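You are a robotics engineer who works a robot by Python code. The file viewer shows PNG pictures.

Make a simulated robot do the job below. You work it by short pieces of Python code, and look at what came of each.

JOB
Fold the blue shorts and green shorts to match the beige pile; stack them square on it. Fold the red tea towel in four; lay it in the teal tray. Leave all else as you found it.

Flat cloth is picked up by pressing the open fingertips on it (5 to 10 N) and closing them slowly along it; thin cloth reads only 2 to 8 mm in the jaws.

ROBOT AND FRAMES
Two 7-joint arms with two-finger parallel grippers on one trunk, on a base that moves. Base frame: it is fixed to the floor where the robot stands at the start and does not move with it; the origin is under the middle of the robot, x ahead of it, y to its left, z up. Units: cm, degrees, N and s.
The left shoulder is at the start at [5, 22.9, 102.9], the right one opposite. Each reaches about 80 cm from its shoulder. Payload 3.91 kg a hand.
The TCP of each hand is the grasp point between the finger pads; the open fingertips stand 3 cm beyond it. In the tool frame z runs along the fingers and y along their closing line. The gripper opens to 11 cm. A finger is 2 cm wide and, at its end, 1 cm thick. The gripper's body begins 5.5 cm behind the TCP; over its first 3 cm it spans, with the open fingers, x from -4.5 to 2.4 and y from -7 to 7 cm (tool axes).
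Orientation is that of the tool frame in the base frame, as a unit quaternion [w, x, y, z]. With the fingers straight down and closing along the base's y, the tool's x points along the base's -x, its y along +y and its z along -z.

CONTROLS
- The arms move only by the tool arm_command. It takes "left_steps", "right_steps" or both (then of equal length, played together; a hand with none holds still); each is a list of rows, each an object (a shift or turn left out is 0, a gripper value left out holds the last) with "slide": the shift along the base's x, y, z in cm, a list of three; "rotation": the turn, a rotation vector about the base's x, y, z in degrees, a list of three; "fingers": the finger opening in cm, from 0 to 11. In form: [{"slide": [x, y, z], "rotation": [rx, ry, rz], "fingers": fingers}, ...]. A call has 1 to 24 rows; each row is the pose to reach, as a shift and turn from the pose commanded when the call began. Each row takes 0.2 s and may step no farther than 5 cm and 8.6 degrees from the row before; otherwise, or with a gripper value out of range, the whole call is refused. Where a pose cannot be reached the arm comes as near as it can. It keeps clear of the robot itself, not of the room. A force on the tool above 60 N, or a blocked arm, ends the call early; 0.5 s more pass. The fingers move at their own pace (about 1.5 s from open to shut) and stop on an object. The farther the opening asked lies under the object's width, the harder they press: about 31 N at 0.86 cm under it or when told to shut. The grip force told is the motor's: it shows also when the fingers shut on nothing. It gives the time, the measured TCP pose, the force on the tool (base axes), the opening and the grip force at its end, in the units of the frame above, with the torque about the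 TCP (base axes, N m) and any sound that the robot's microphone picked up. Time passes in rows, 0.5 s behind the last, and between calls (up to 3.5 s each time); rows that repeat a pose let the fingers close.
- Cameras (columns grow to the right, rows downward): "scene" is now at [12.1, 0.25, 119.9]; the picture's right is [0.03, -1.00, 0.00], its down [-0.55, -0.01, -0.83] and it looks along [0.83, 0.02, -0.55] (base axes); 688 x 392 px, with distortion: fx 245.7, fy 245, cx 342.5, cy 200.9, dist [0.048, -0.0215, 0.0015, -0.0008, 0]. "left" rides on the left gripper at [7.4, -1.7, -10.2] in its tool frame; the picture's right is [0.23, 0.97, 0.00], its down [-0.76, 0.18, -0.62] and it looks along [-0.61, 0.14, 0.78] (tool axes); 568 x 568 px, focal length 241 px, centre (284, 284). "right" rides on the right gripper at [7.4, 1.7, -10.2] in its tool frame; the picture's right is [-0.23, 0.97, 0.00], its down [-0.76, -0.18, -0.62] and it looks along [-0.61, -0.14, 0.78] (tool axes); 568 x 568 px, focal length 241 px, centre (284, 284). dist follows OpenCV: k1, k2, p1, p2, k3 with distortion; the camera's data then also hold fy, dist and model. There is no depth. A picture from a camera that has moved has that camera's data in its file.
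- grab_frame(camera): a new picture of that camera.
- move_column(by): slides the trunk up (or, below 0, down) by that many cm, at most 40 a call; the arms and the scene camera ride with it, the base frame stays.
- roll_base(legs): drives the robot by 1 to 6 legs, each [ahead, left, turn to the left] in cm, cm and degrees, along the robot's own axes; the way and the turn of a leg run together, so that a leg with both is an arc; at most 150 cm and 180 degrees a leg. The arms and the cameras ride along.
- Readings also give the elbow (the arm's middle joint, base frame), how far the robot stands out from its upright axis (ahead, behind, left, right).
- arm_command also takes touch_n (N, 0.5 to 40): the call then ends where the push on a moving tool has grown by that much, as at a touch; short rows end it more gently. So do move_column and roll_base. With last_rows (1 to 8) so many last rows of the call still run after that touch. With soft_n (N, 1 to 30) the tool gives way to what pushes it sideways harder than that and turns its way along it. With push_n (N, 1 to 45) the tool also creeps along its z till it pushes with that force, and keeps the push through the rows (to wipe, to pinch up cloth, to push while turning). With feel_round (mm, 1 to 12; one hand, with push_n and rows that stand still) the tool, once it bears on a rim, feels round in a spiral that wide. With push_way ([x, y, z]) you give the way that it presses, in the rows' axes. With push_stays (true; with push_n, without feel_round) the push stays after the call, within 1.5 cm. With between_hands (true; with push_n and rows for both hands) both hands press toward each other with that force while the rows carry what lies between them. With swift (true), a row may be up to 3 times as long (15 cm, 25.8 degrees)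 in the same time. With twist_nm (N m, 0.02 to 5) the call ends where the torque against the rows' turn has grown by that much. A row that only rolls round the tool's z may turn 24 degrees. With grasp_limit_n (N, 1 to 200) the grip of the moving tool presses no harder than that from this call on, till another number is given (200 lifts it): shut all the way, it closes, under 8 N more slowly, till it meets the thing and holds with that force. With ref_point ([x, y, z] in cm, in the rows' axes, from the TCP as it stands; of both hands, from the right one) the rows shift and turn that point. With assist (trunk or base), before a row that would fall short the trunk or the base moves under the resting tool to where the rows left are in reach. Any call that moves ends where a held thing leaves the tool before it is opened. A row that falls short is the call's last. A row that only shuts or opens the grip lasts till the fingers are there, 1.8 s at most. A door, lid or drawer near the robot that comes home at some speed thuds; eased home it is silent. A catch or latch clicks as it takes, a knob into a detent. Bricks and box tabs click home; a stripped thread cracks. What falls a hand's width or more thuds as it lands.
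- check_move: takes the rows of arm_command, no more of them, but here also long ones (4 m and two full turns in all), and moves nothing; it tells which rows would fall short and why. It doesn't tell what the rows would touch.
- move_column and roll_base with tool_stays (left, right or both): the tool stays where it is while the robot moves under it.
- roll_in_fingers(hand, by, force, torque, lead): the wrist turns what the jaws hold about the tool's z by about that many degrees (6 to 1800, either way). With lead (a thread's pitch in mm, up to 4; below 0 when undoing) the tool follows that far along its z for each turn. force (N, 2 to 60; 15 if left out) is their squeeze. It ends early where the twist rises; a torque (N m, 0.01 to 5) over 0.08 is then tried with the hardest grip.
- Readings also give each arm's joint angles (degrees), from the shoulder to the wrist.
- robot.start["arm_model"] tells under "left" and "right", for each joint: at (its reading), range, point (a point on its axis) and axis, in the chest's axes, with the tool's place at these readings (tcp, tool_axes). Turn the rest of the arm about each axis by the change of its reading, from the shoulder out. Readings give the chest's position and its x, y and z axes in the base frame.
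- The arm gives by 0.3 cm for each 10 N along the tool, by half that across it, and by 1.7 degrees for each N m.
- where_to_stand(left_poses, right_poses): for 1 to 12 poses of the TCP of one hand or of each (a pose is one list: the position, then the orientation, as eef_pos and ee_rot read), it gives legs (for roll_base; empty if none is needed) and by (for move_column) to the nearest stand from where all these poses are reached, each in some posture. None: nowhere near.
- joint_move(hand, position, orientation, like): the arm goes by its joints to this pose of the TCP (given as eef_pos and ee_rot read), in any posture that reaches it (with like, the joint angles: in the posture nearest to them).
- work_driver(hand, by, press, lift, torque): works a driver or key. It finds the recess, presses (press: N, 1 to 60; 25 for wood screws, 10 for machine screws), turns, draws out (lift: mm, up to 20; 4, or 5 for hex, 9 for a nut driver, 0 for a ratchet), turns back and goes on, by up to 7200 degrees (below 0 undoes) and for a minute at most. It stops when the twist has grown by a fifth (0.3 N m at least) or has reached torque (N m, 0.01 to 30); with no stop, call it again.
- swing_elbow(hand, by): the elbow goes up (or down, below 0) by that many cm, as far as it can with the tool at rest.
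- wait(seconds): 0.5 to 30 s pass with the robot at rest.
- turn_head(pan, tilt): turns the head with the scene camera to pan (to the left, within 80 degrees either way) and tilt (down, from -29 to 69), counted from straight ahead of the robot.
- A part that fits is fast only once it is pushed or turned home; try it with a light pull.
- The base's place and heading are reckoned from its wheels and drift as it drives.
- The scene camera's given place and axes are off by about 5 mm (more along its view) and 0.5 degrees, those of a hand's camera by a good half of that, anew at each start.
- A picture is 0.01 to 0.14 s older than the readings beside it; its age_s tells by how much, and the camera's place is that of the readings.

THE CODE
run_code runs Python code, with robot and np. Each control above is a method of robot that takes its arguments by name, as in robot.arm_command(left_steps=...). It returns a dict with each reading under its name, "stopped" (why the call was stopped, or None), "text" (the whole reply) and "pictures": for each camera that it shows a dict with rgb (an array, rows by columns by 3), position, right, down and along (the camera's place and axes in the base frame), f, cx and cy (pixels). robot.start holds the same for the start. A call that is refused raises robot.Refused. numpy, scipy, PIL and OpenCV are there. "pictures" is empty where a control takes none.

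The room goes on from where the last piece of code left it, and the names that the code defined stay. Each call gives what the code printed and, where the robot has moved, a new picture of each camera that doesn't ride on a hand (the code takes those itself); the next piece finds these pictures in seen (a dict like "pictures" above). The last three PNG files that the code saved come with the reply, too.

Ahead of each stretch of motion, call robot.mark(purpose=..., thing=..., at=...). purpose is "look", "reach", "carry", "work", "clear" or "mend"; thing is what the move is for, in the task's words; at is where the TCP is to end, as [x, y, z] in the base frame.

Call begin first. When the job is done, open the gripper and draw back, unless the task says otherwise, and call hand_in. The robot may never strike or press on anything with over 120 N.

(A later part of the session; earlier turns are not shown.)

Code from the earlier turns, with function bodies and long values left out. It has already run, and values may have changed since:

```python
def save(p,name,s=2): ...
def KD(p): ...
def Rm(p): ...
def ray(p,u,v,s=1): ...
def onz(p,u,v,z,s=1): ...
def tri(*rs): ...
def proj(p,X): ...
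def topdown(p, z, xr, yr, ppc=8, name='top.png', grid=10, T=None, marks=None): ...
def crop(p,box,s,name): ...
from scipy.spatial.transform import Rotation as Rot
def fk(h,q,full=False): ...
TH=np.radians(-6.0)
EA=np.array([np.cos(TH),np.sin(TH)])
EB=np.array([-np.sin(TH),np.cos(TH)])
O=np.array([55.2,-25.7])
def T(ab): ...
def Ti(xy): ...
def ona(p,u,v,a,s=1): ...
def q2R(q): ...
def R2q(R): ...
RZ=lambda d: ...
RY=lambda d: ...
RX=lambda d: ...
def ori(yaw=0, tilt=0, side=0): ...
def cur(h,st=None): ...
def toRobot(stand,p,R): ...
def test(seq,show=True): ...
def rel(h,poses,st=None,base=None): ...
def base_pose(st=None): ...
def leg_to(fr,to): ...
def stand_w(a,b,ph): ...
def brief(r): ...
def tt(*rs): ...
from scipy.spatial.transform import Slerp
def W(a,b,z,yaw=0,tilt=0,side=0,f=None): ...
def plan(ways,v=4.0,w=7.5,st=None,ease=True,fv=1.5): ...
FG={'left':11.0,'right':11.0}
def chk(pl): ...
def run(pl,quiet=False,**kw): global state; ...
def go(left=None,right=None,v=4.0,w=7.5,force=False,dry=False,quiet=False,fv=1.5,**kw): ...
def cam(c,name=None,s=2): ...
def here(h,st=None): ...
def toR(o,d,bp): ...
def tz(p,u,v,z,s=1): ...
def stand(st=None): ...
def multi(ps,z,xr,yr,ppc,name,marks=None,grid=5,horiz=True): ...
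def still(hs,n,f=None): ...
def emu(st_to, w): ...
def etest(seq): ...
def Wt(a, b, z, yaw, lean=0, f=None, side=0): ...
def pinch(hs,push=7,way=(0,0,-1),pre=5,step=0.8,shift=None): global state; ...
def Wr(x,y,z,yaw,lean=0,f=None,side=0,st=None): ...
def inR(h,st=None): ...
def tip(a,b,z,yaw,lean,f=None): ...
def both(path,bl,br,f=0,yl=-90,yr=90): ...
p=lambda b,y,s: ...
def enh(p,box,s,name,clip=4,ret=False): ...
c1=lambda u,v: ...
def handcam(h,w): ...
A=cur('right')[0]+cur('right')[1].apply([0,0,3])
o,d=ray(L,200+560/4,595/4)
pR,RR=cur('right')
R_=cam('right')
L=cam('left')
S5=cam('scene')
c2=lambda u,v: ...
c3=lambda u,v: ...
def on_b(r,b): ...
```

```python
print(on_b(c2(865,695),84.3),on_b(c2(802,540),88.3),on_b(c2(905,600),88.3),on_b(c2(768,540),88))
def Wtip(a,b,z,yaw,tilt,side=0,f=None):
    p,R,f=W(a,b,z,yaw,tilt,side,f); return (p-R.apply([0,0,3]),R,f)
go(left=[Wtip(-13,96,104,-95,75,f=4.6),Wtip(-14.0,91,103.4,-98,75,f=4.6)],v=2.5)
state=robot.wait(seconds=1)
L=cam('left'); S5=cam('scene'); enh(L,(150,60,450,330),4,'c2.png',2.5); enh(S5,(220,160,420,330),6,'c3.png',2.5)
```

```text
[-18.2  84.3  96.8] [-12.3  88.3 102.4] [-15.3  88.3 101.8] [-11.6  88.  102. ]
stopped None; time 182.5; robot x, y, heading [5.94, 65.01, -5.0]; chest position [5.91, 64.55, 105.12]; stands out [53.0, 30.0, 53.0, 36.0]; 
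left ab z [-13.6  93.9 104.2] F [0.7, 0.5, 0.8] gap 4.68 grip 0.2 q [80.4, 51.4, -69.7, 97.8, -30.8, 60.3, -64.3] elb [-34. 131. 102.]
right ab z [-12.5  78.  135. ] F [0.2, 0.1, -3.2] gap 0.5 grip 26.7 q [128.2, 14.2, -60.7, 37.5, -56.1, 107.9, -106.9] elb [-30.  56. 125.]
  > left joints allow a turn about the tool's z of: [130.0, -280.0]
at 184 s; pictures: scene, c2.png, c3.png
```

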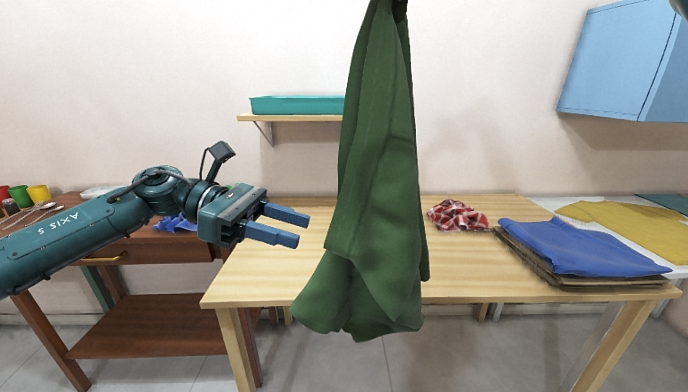

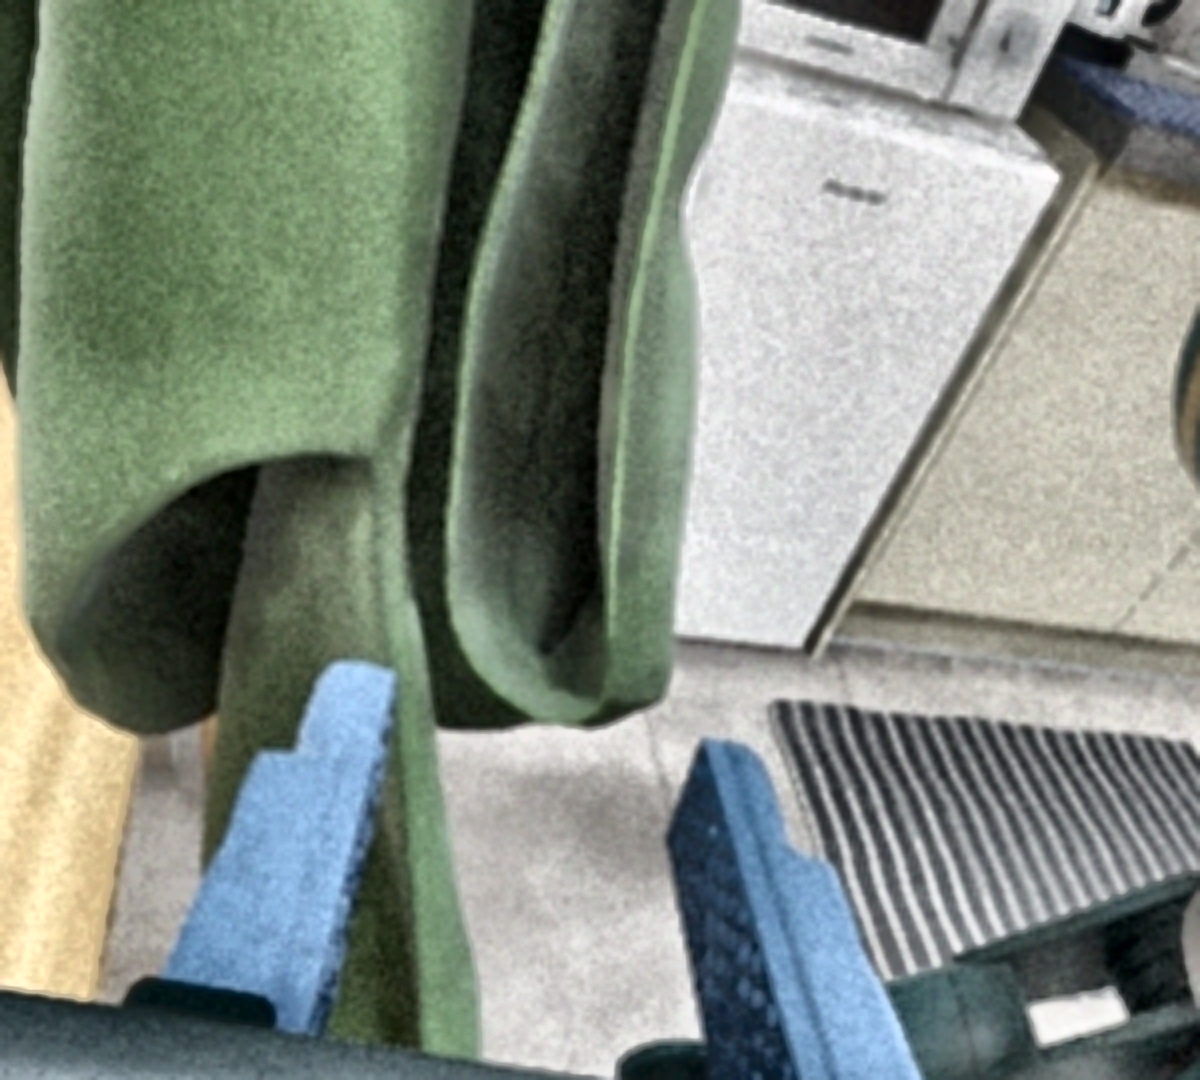

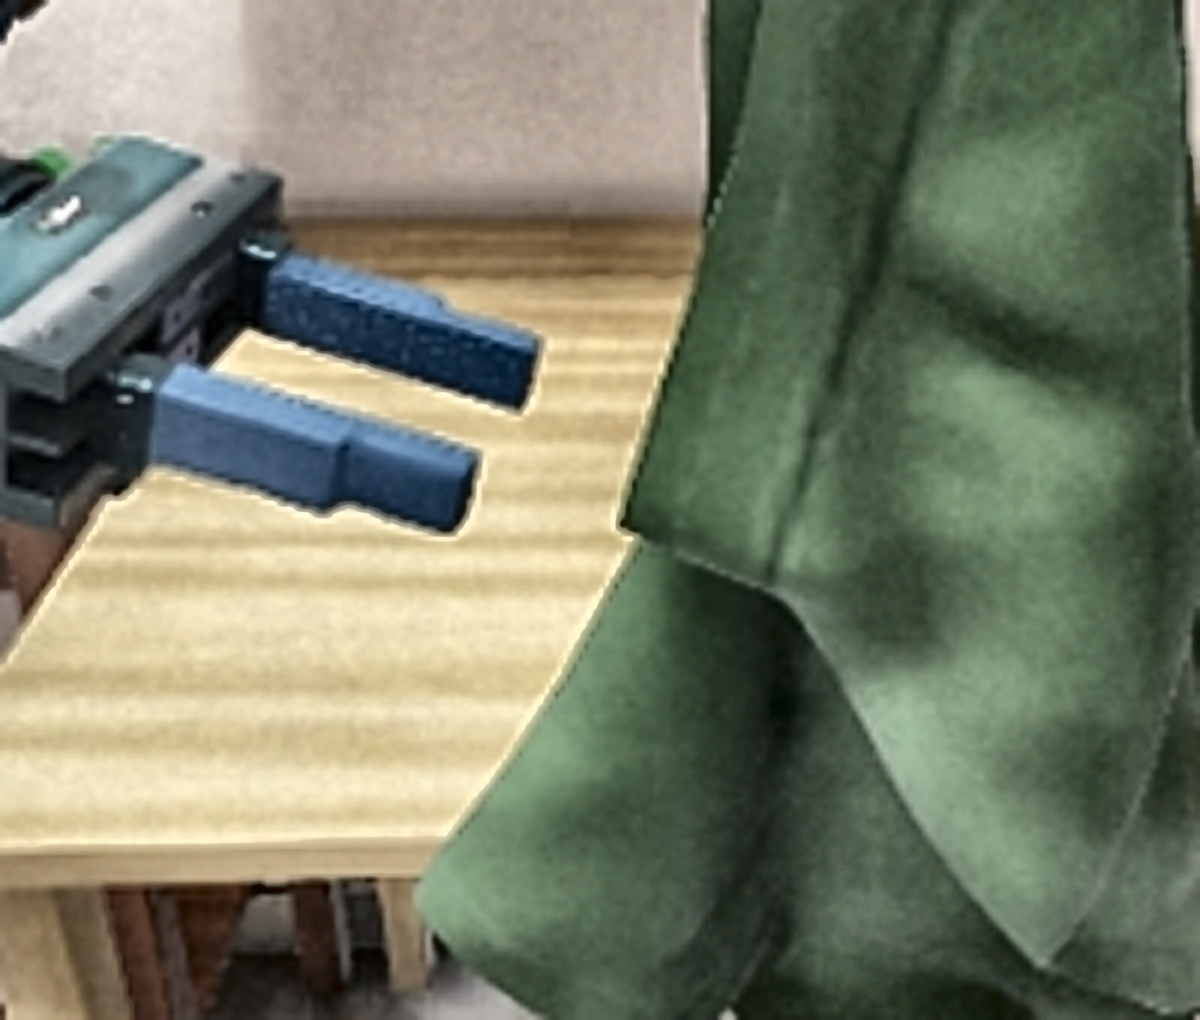

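```python
go(left=[Wtip(-14.7,88.3,102.8,-98,75,f=4.6),Wtip(-15.2,85.0,102.0,-98,75,f=4.6)],v=1.3,quiet=True)
L=cam('left'); S5=cam('scene'); enh(L,(150,60,450,330),4,'c2.png',2.5); enh(S5,(220,160,420,330),6,'c3.png',2.5)
```

```text
at 186 s; pictures: scene, c2.png, c3.png
```

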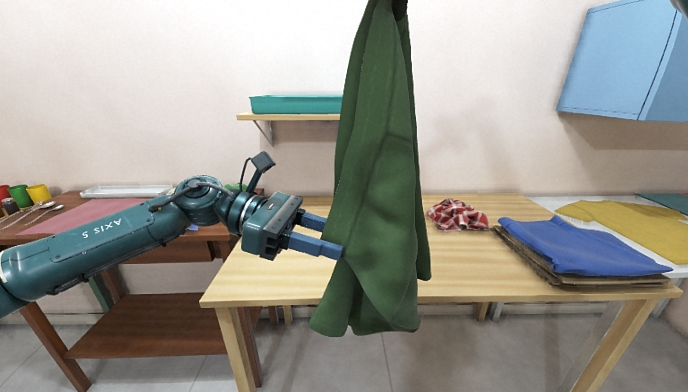

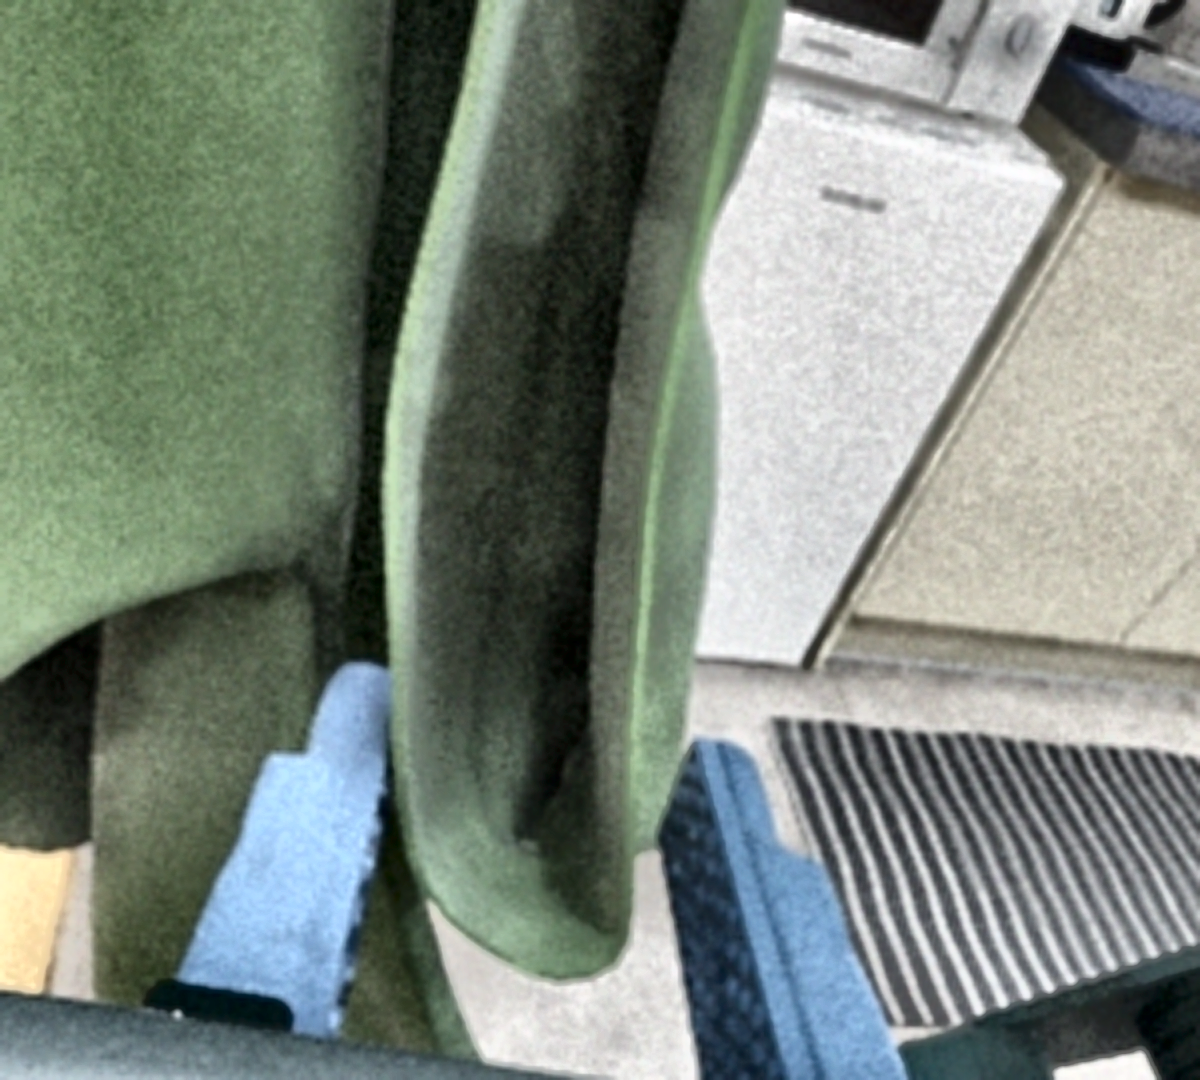

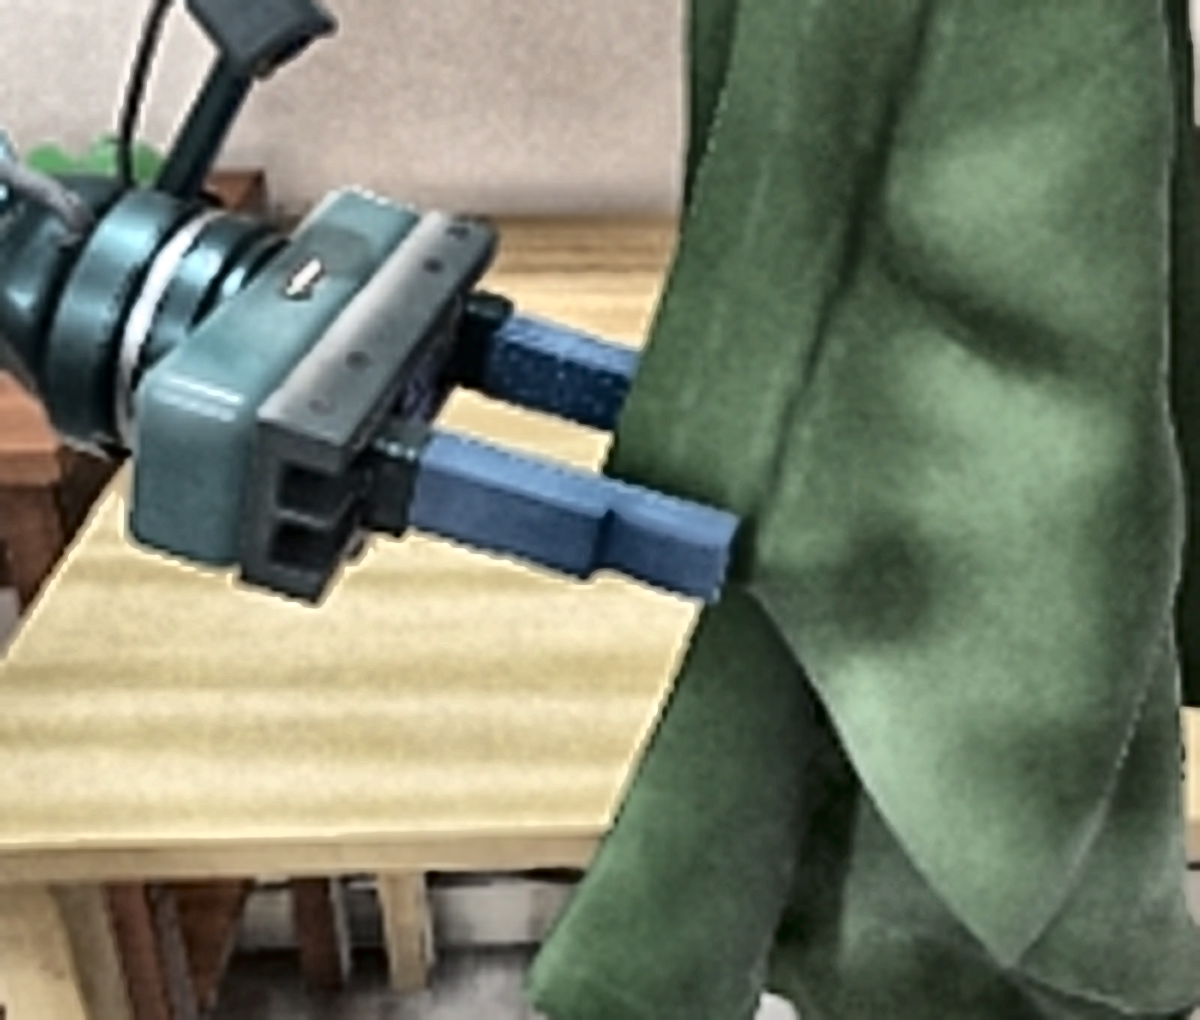

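```python
robot.mark(purpose='work',thing='green shorts',at=[*T([-13,101]),111])
state=robot.arm_command(left_steps=[dict(slide=[0,0,0],fingers=0)]*2,grasp_limit_n=25); FG['left']=0; brief(state)
def tipof(h):
    p,R=cur(h); X=p+R.apply([0,0,3]); return np.r_[Ti(X),X[2]]
def at_tip(t,R,f=0): return (np.r_[T(t[:2]),t[2]]-R.apply([0,0,3]),R,f)
tl,tr=tipof('left'),tipof('right'); print(tl,tr,np.linalg.norm(tl-tr))
C0=(tl+tr)/2; C1=np.array([-12,85,108.]); Lh=np.linalg.norm(tl-tr)/2; th0=np.degrees(np.arctan2(tr[2]-tl[2],tl[1]-tr[1]))
RL=Slerp([0,1],Rot.concatenate([cur('left')[1],Wt(0,0,0,-90,20)[1]]))
RRs=Slerp([0,0.45,1],Rot.concatenate([cur('right')[1],W(0,0,0,85,40)[1],W(0,0,0,0,50)[1]]))
wl=[];wr=[]
for u in np.linspace(0,1,6)[1:]:
    C=C0+(C1-C0)*u; th=np.radians(th0*(1-u)); dv=np.array([(tl[0]-tr[0])/2*(1-u),Lh*np.cos(th),-Lh*np.sin(th)]); dv*=(Lh-0.4)/np.linalg.norm(dv)
    wl.append(at_tip(C+dv,RL(u))); wr.append(at_tip(C-dv,RRs(u)))
go(left=wl,right=wr,v=3)
state=robot.wait(seconds=1); brief(state)
S5=cam('scene','scene.png',2); L=cam('left','left.png',1.6); R_=cam('right','right.png',1.6)
```

```text
stopped None; time 187.8; robot x, y, heading [5.94, 65.0, -5.0]; chest position [5.91, 64.56, 104.86]; stands out [52.0, 30.0, 50.0, 35.0]; 
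left ab z [-14.8  87.8 102.8] F [0.8, 0.3, 0.7] gap 0.31 grip 26.3 q [81.6, 45.4, -73.9, 101.5, -33.7, 50.8, -61.7] elb [-31. 129. 102.]
right ab z [-12.5  78.  135. ] F [0.2, 0.0, -3.4] gap 0.5 grip 26.5 q [128.7, 13.6, -60.8, 36.1, -56.2, 108.4, -107.4] elb [-30.  56. 125.]
  > left joints allow a turn about the tool's z of: [130.0, -290.0]
[-15.21897337  84.92355308 102.00740864] [-12.38554649  80.08883291 132.90250916] 31.399204820759724
stopped None; time 193.0; robot x, y, heading [5.94, 65.01, -5.0]; chest position [5.92, 64.58, 105.04]; stands out [49.0, 30.0, 47.0, 50.0]; 
left ab z [-13.  100.3 110.8] F [-0.2, -0.2, -0.3] gap 0.31 grip 26.1 q [126.6, 38.2, -92.6, 99.9, -75.5, 95.2, -28.6] elb [-33. 125. 120.]
right ab z [-14.3  69.8 109.9] F [0.5, 0.8, -1.2] gap 0.5 grip 26.0 q [128.8, 47.7, -94.1, 127.4, -103.8, 85.4, 80.6] elb [-35.  40. 119.]
  > left joints allow a turn about the tool's z of: [140.0, -220.0]
  > right joints allow a turn about the tool's z of: [90.0, -250.0]
stopped None; time 194.0; robot x, y, heading [5.94, 65.0, -5.0]; chest position [5.92, 64.57, 105.04]; stands out [49.0, 30.0, 47.0, 50.0]; 
left ab z [-13.  100.3 110.8] F [-0.1, 0.0, -0.2] gap 0.31 grip 26.4 q [126.6, 38.2, -92.6, 99.8, -75.5, 95.3, -28.8] elb [-33. 125. 120.]
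right ab z [-14.3  69.7 110. ] F [0.5, 0.8, -1.2] gap 0.5 grip 26.0 q [128.8, 47.7, -94.1, 127.3, -103.7, 85.3, 80.4] elb [-35.  40. 119.]
at 195 s; pictures: scene, scene.png, left.png, right.png
```

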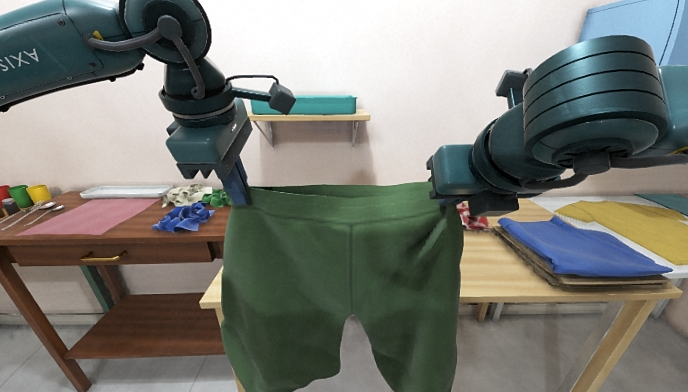

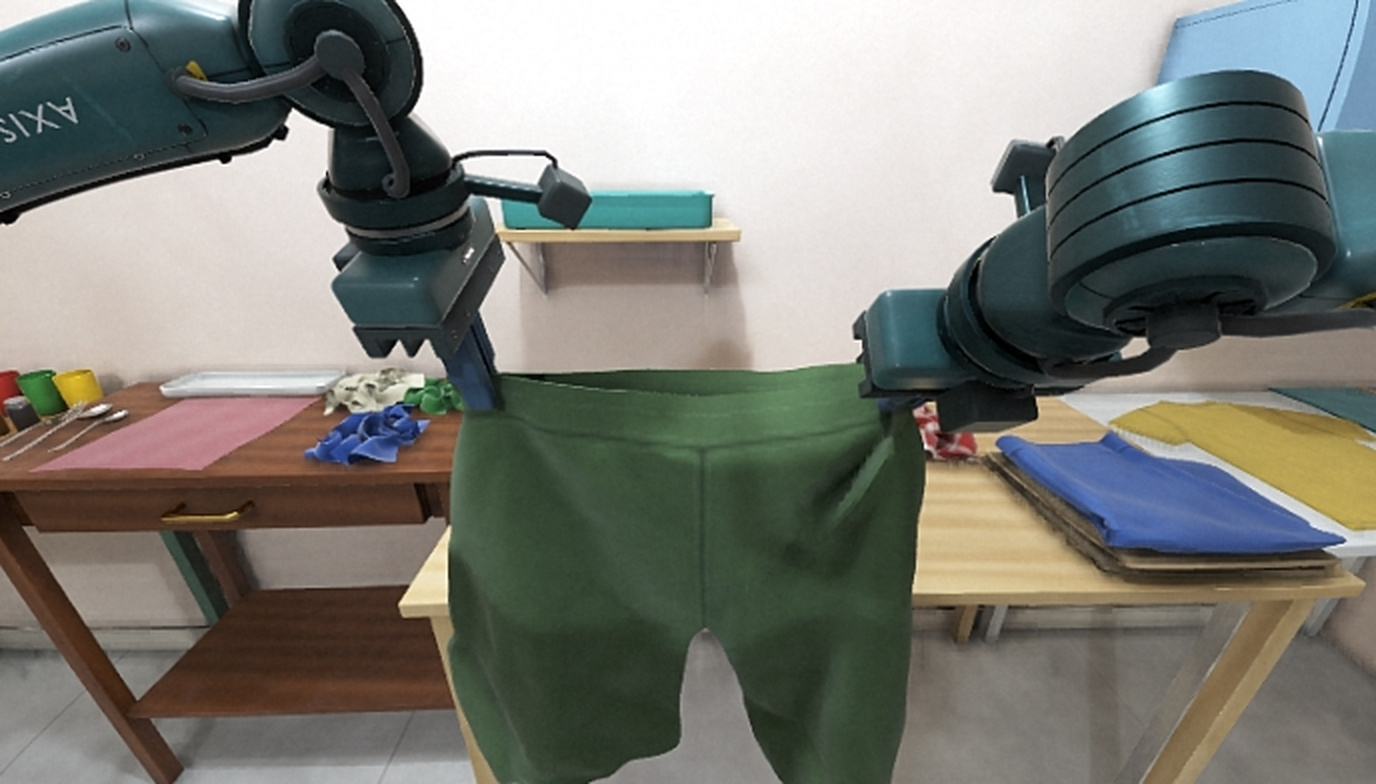

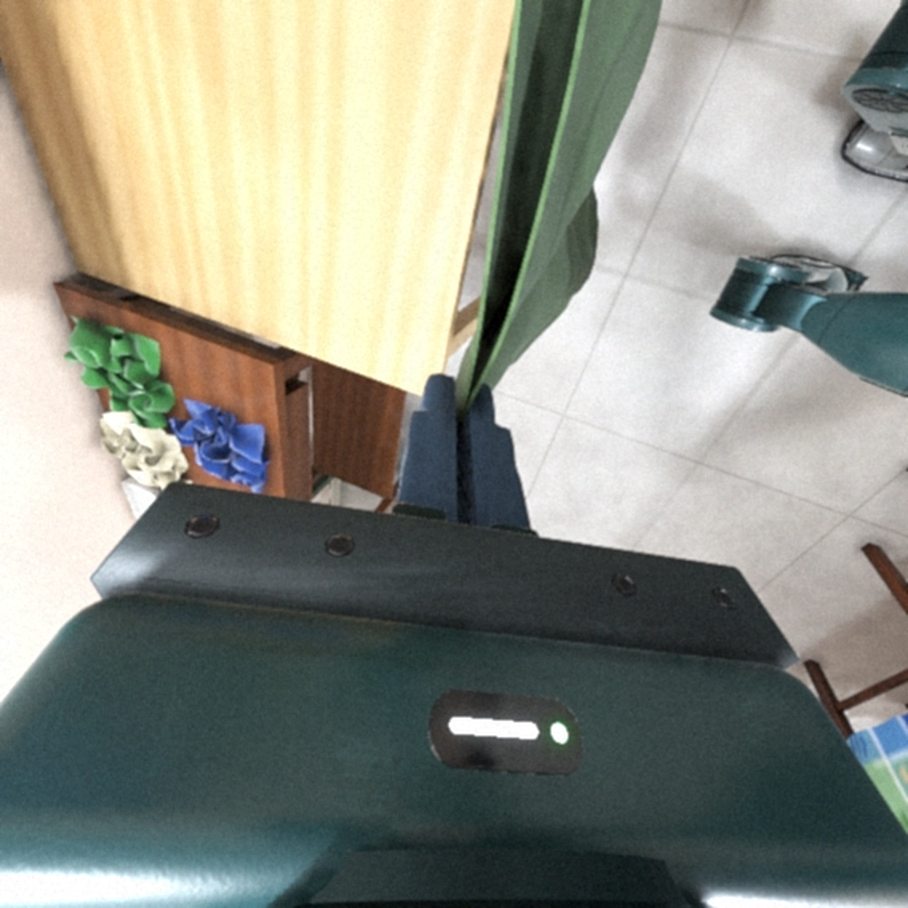

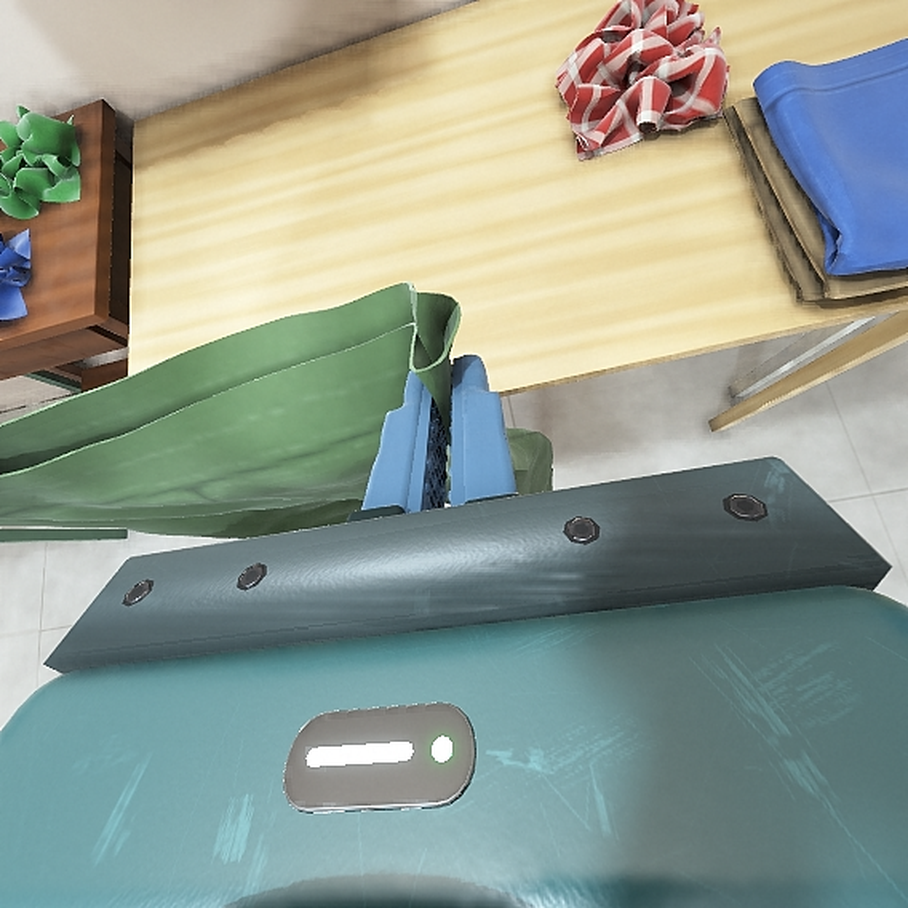

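```python
state=robot.turn_head(pan=0,tilt=42)
S5=cam('scene'); enh(S5,(190,80,500,380),4,'c1.png',3)
```

```text
at 198 s; pictures: scene, c1.png
```

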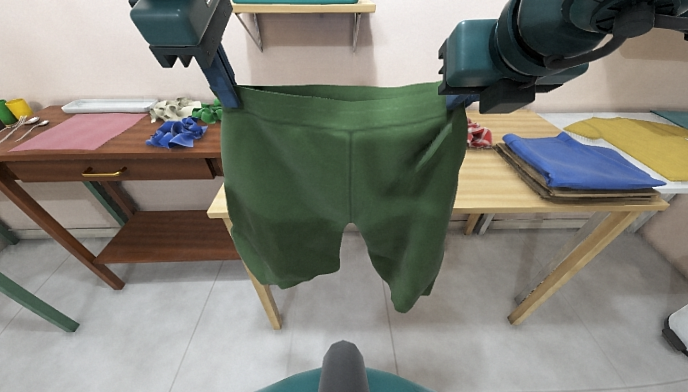

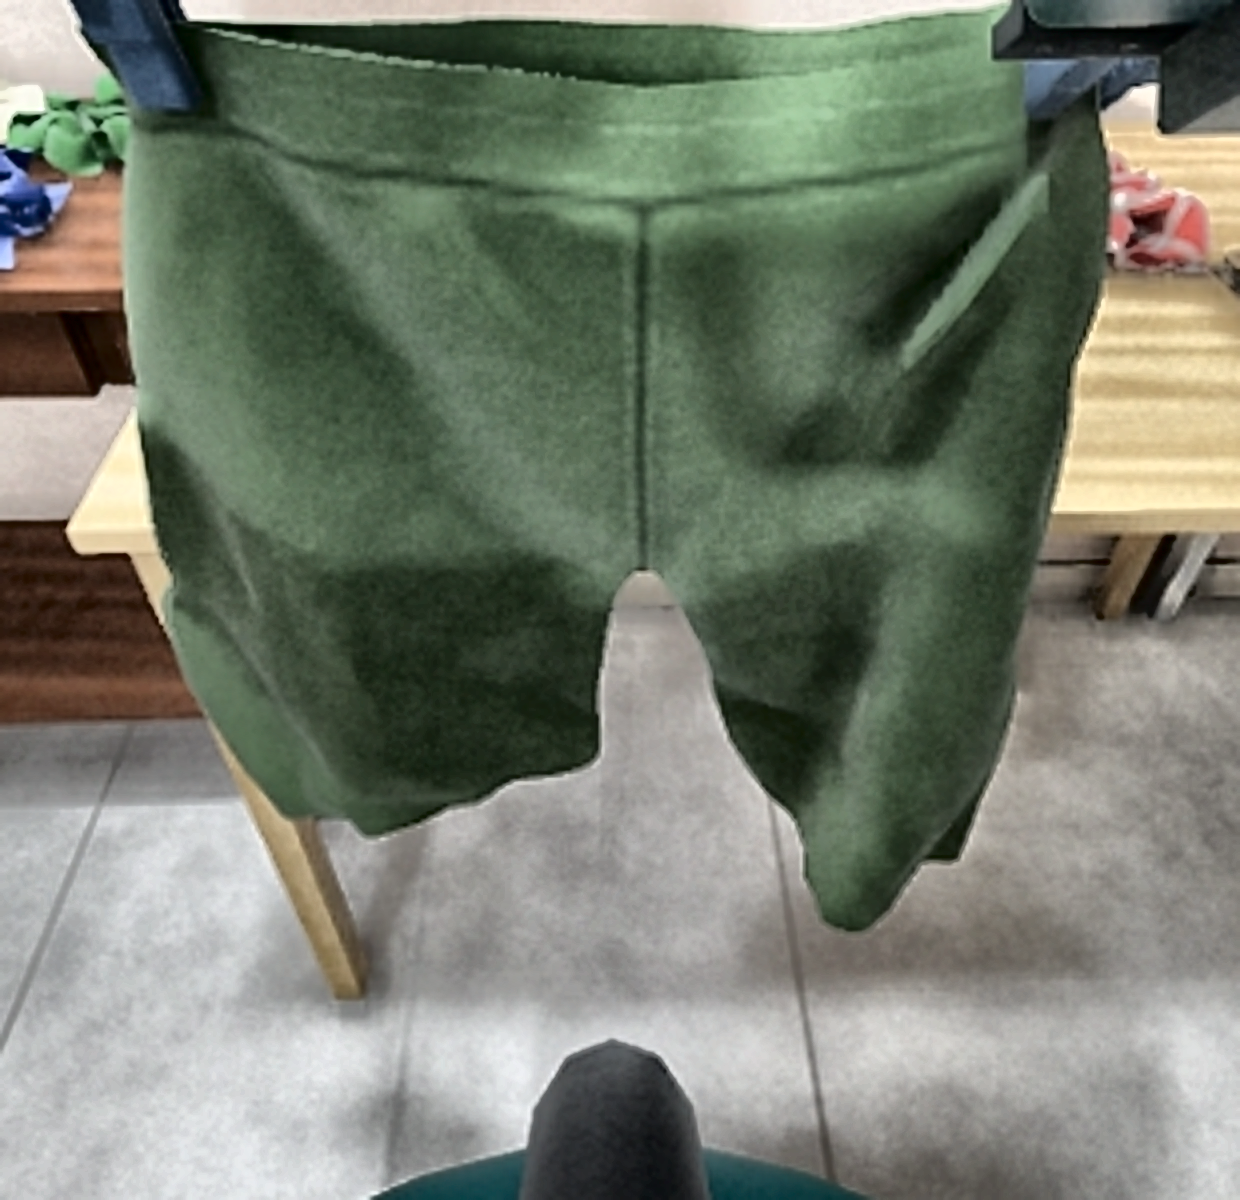

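```python
print('FL',tz(S5,207,211,77.7),'FR',tz(S5,668,205,77.7), 'towel',tz(R_,578,157,78,1.6),tz(R_,556,80,79,1.6))
GL,GR=101.7,69.5
def gw(a,z,ll,lr,f=0): return Wt(a-3*np.sin(np.radians(ll)),GL,z+3*np.cos(np.radians(ll)),-90,ll,f),Wtip(a,GR,z,0,lr,0,f)
path=[gw(-10,96,10,40),gw(-7,85,3,30),gw(0,82.5,0,25)]
robot.mark(purpose='work',thing='green shorts',at=[*T([49,GL]),82])
go(left=[p[0] for p in path],right=[p[1] for p in path],v=3)
S5=cam('scene','scene.png',2)
```

```text
FL [ -3.4 118.9] FR [0.8 3. ] towel [28.6 52.6] [40.6 53.3]
stopped None; time 200.7; robot x, y, heading [5.94, 65.0, -5.0]; chest position [5.92, 64.58, 105.0]; stands out [64.0, 30.0, 40.0, 46.0]; 
left ab z [ -0.2 101.5  85.3] F [-0.9, -4.3, -0.6] gap 0.31 grip 26.4 q [96.3, 23.6, -103.3, 64.0, -79.7, 82.4, -51.9] elb [-25. 119. 108.]
right ab z [-1.4 69.7 85.2] F [0.7, 4.4, -1.2] gap 0.5 grip 26.5 q [100.0, 35.1, -108.4, 93.8, -105.0, 64.5, 65.1] elb [-27.  46. 109.]
  > left joints allow a turn about the tool's z of: [120.0, -230.0]
  > right joints allow a turn about the tool's z of: [110.0, -240.0]
at 201 s; pictures: scene, scene.png
```

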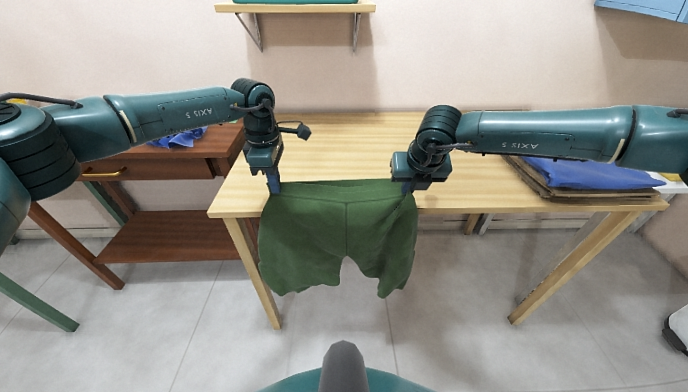

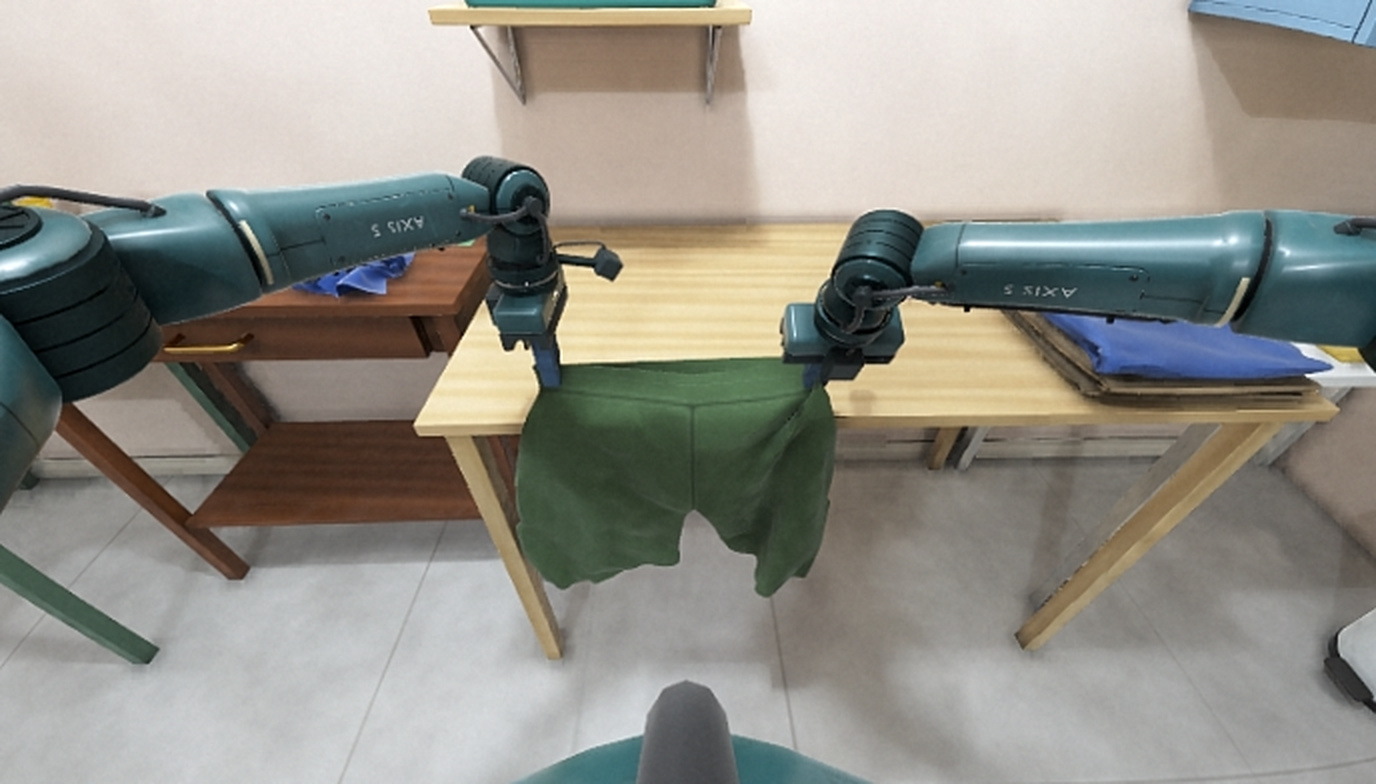

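```python
L=cam('left'); R_=cam('right')
multi([S5,L,R_],77.7,(-12,14),(0,125),11,'top.png',horiz=False)
print('FL',tz(S5,414,423,77.7,2),'FR',tz(S5,1338,409,77.7,2),'BL',tz(S5,523,226,77.7,2),'BR',tz(S5,1060,222,77.7,2))
```

```text
FL [ -3.6 118.9] FR [1.  2.6] BL [ 56.7 121.2] BR [59.8  6.4]
at 204 s; pictures: top.png
```

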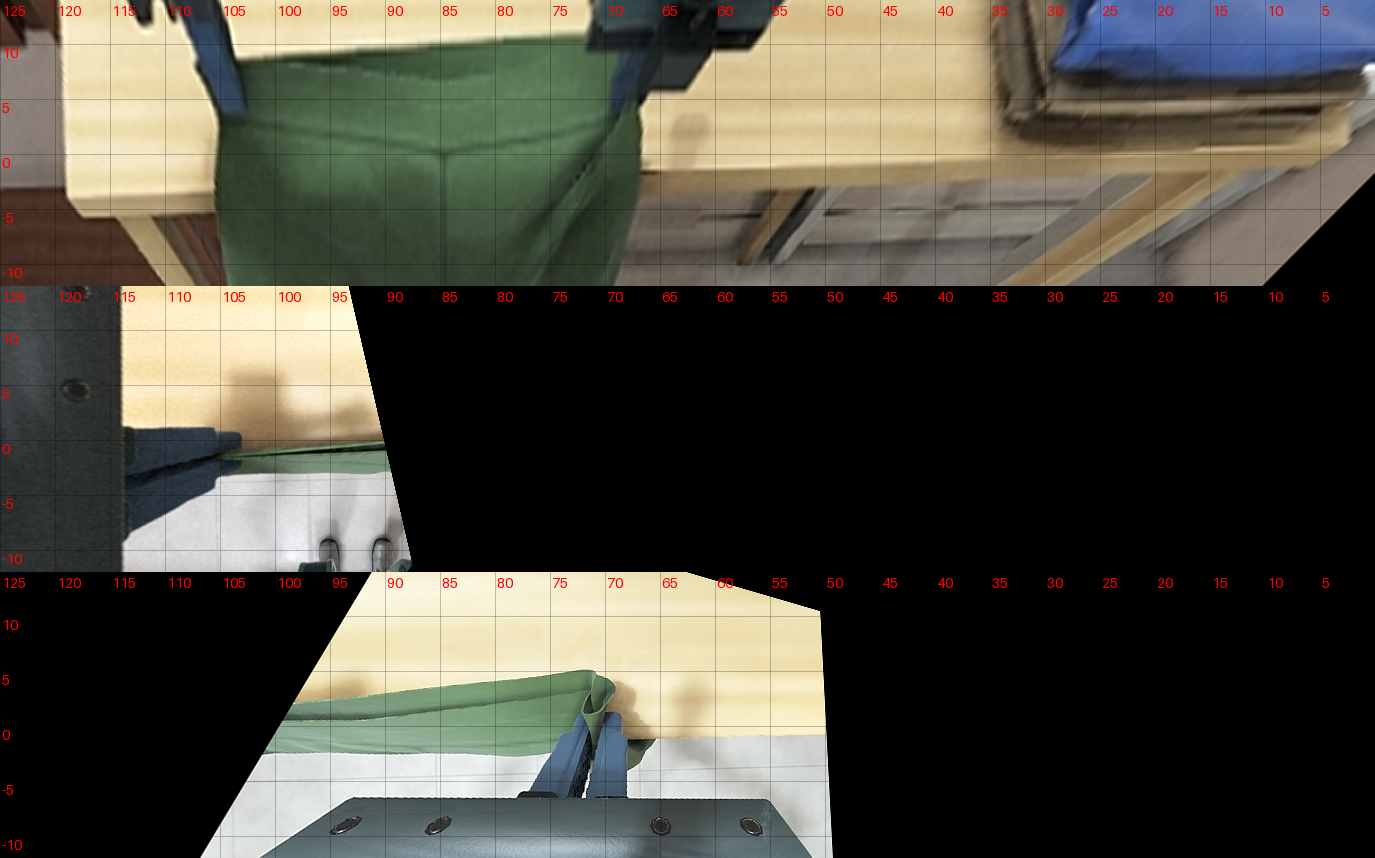

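```python
def rereg(pt_old,pt_new,dth):
    global TH,EA,EB,O
    w=T(pt_old); TH=TH+np.radians(dth); EA=np.array([np.cos(TH),np.sin(TH)]); EB=np.array([-np.sin(TH),np.cos(TH)]); O=w-pt_new[0]*EA-pt_new[1]*EB
rereg([-3.1,118.9],[-1.3,117.3],2.0)
s=stand(); print(s,tipof('left'),tipof('right'))
state=robot.roll_base(legs=[leg_to(base_pose(),stand_w(-40,83.3,0))]); brief(state); print(stand())
S5=cam('scene'); enh(S5,(190,130,500,392),4,'c1.png',2)
```

```text
[-57.81835588  85.40709769  -1.        ] [ 1.00819947 99.79131892 82.34020404] [-2.64782283e-02  6.80277530e+01  8.24298560e+01]
stopped None; time 208.4; robot x, y, heading [23.83, 61.34, -3.7]; chest position [23.94, 61.23, 105.03]; stands out [64.0, 30.0, 40.0, 46.0]; 
left ab z [18.8 99.3 85.4] F [-0.7, -4.4, 0.0] gap 0.31 grip 25.5 q [96.3, 23.6, -103.3, 63.9, -79.7, 82.4, -52.0] elb [ -6. 117. 108.]
right ab z [17.3 67.4 85.2] F [-0.1, 4.6, -0.5] gap 0.5 grip 26.2 q [100.0, 35.1, -108.4, 93.8, -105.0, 64.6, 65.1] elb [ -8.  44. 109.]
[-39.71662633  83.00395658   0.3       ]
at 209 s; pictures: scene, c1.png
```

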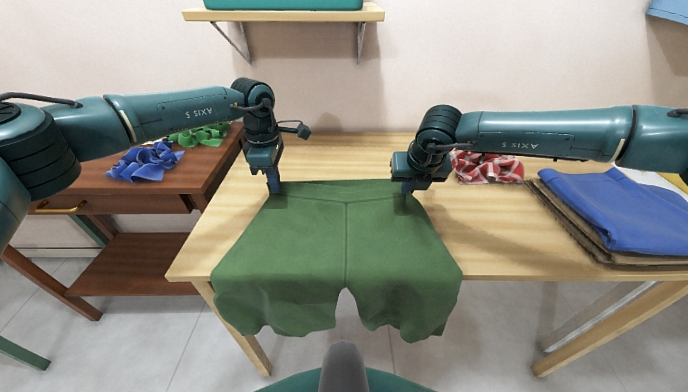

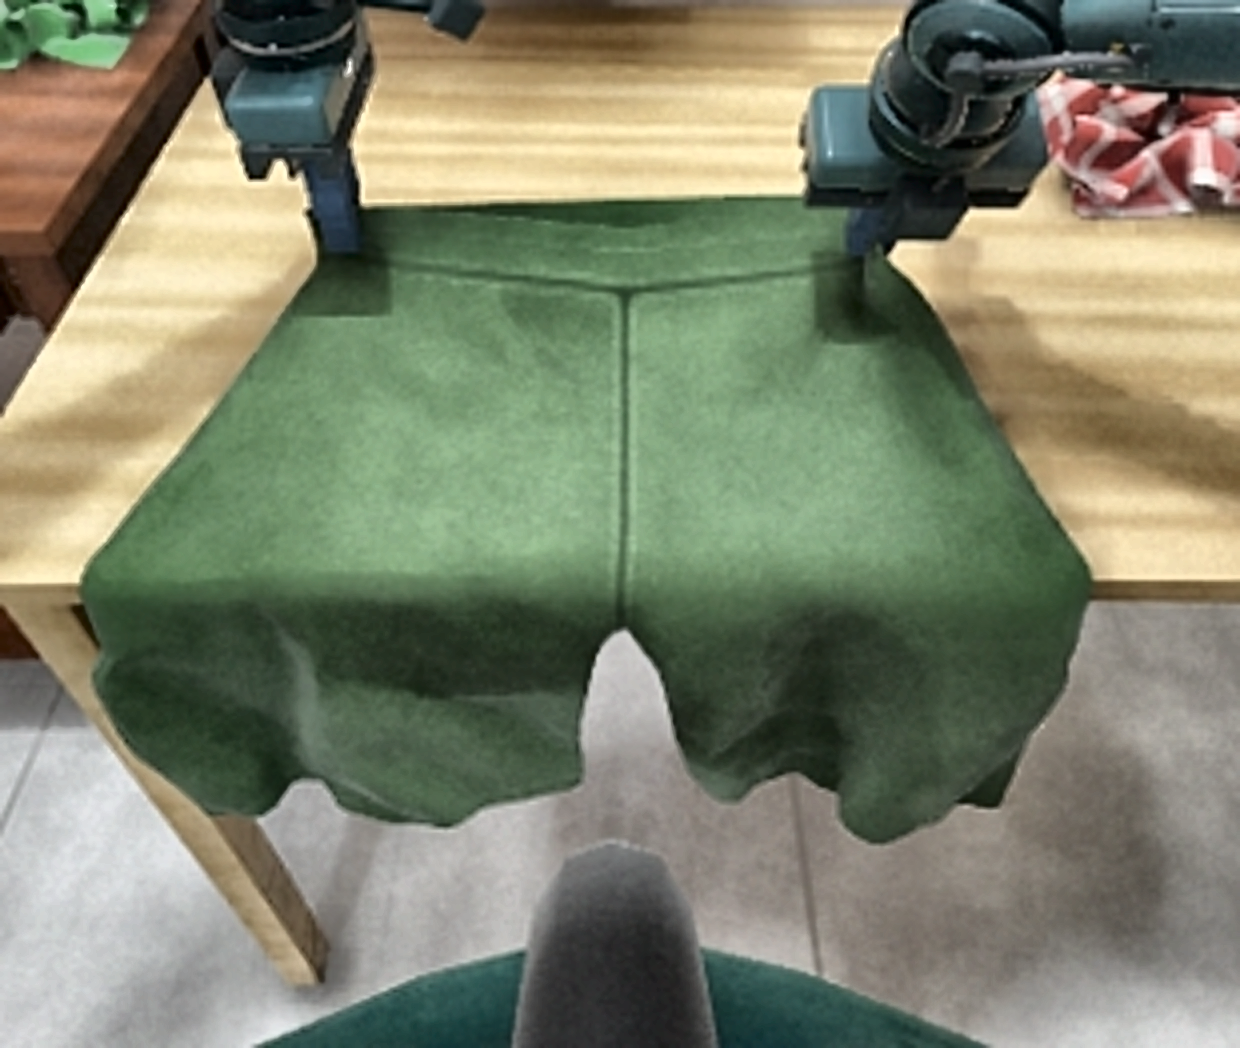

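```python
GL,GR=99.3,67.7
path=[gw(24,81.8,15,30),gw(29.5,81,28,35)]
go(left=[p[0] for p in path],right=[p[1] for p in path],v=2)
state=robot.roll_base(legs=[leg_to(base_pose(),stand_w(-23,83.2,0.3))]); brief(state); print(stand())
S5=cam('scene'); topdown(S5,78.2,(-8,62),(42,122),15,'top.png',5,T,[tipof('left'),tipof('right')])
```

```text
stopped None; time 214.0; robot x, y, heading [23.81, 61.15, -3.9]; chest position [23.98, 61.22, 105.03]; stands out [70.0, 30.0, 40.0, 41.0]; 
left ab z [28.1 99.2 83.6] F [-0.9, -1.4, 0.7] gap 0.31 grip 25.9 q [93.3, 21.8, -106.2, 61.3, -99.7, 57.3, -44.8] elb [ -5. 116. 106.]
right ab z [27.7 67.8 83.5] F [-0.8, 1.5, -0.5] gap 0.5 grip 26.2 q [93.1, 25.1, -107.1, 70.3, -111.5, 53.3, 57.1] elb [ -5.  49. 106.]
  > left joints allow a turn about the tool's z of: [120.0, -220.0]
  > right joints allow a turn about the tool's z of: [120.0, -230.0]
stopped None; time 215.8; robot x, y, heading [40.85, 60.56, -3.3]; chest position [40.35, 60.5, 105.02]; stands out [70.0, 30.0, 40.0, 41.0]; 
left ab z [ 44.4 100.1  83.7] F [-0.4, -1.5, 0.7] gap 0.31 grip 26.1 q [93.3, 21.8, -106.2, 61.3, -99.7, 57.3, -44.8] elb [ 11. 116. 106.]
right ab z [44.3 68.6 83.6] F [0.1, 1.7, -0.4] gap 0.5 grip 26.3 q [93.1, 25.1, -107.2, 70.3, -111.5, 53.2, 57.1] elb [ 11.  49. 106.]
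[-22.68367614  83.4131118    0.7       ]
at 216 s; pictures: scene, top.png
```

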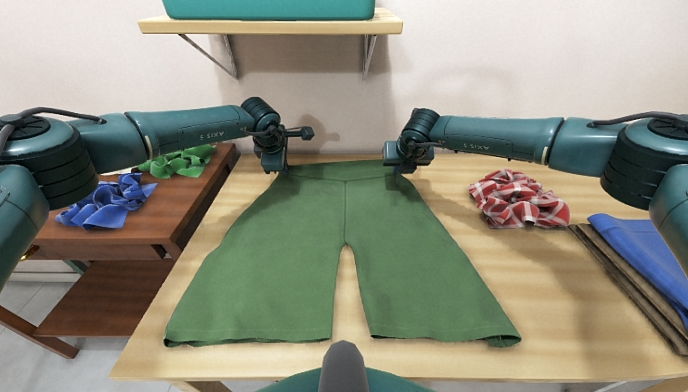

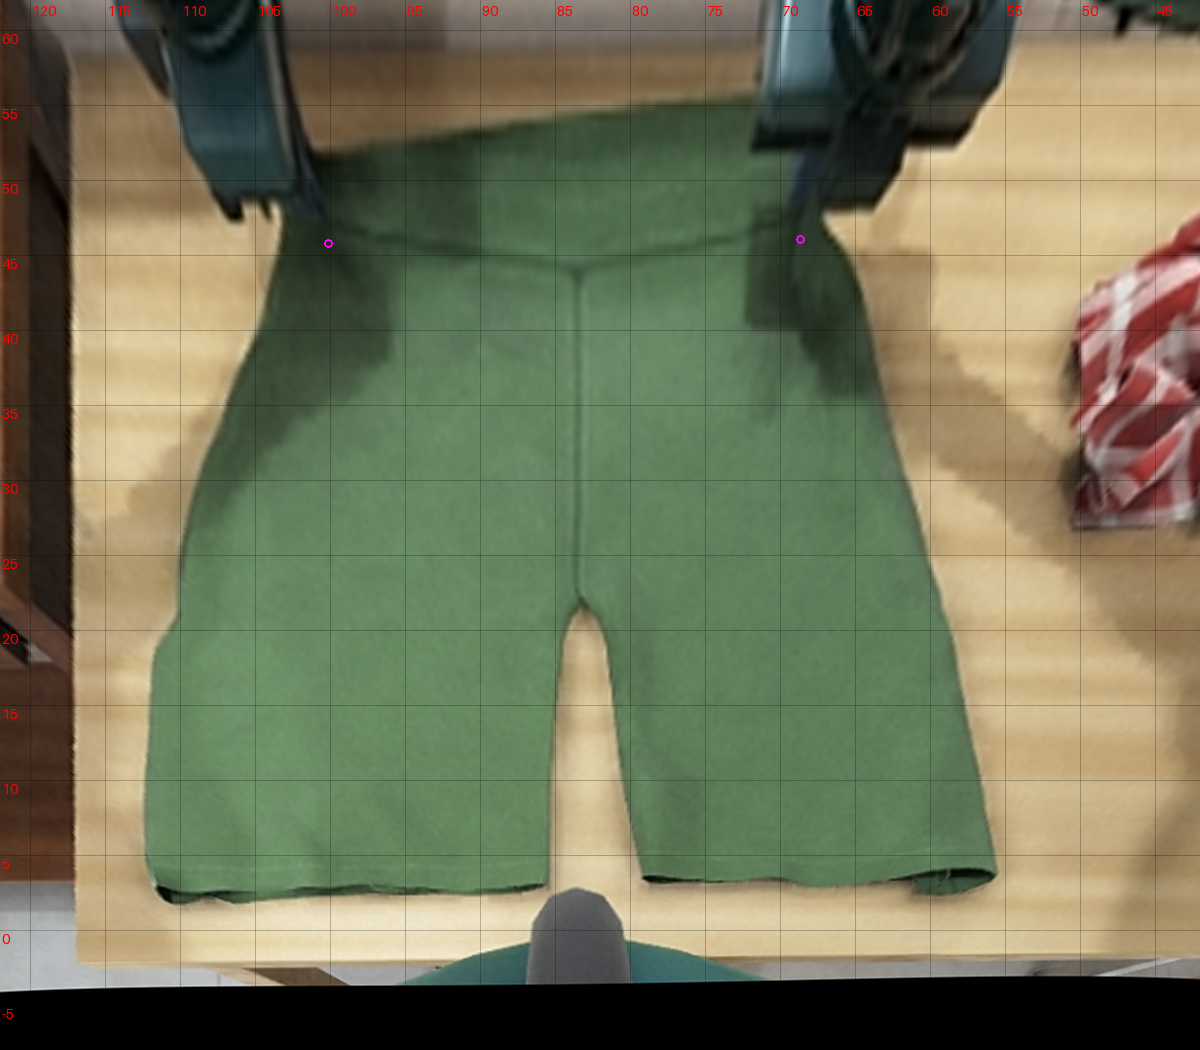

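```python
robot.mark(purpose='clear',thing='green shorts',at=[*T([14,64]),90])
GL,GR=tipof('left')[1],tipof('right')[1]; a_=tipof('left')[0]
p1=gw(a_+0.3,80.6,28,35,0); p2=gw(a_+1.2,81.2,30,35,4); p3=gw(a_+1.5,84.6,36,38,4.5); p4=gw(30,87,25,30,5)
go(left=[p1[0],p2[0],p3[0],p4[0],Wt(16,106,90,-45,15,f=5)],right=[p1[1],p2[1],p3[1],p4[1],Wt(12,58,91,35,15,f=5)],v=[1.5,1.5,1.5,3.5,3.5],fv=1.5)
S5=cam('scene'); L=cam('left','left.png',1.6); R_=cam('right','right.png',1.6); topdown(S5,78.2,(-8,62),(42,122),15,'top.png',5,T)
```

```text
stopped None; time 219.9; robot x, y, heading [40.9, 60.55, -3.3]; chest position [40.4, 60.49, 105.05]; stands out [45.0, 30.0, 55.0, 58.0]; 
left ab z [ 16.1 106.   90. ] F [0.3, -0.3, 1.2] gap 4.9 grip 0.0 q [110.6, 60.6, -106.0, 129.3, -94.9, 79.6, 23.1] elb [ -3. 133. 110.]
right ab z [11.9 57.9 91. ] F [0.4, 0.1, -0.1] gap 4.93 grip 0.0 q [115.8, 73.0, -107.2, 138.6, -93.1, 83.1, 31.1] elb [ -7.  31. 109.]
  > left joints allow a turn about the tool's z of: [190.0, -150.0]
  > right joints allow a turn about the tool's z of: [140.0, -200.0]
at 220 s; pictures: scene, left.png, right.png, top.png
```

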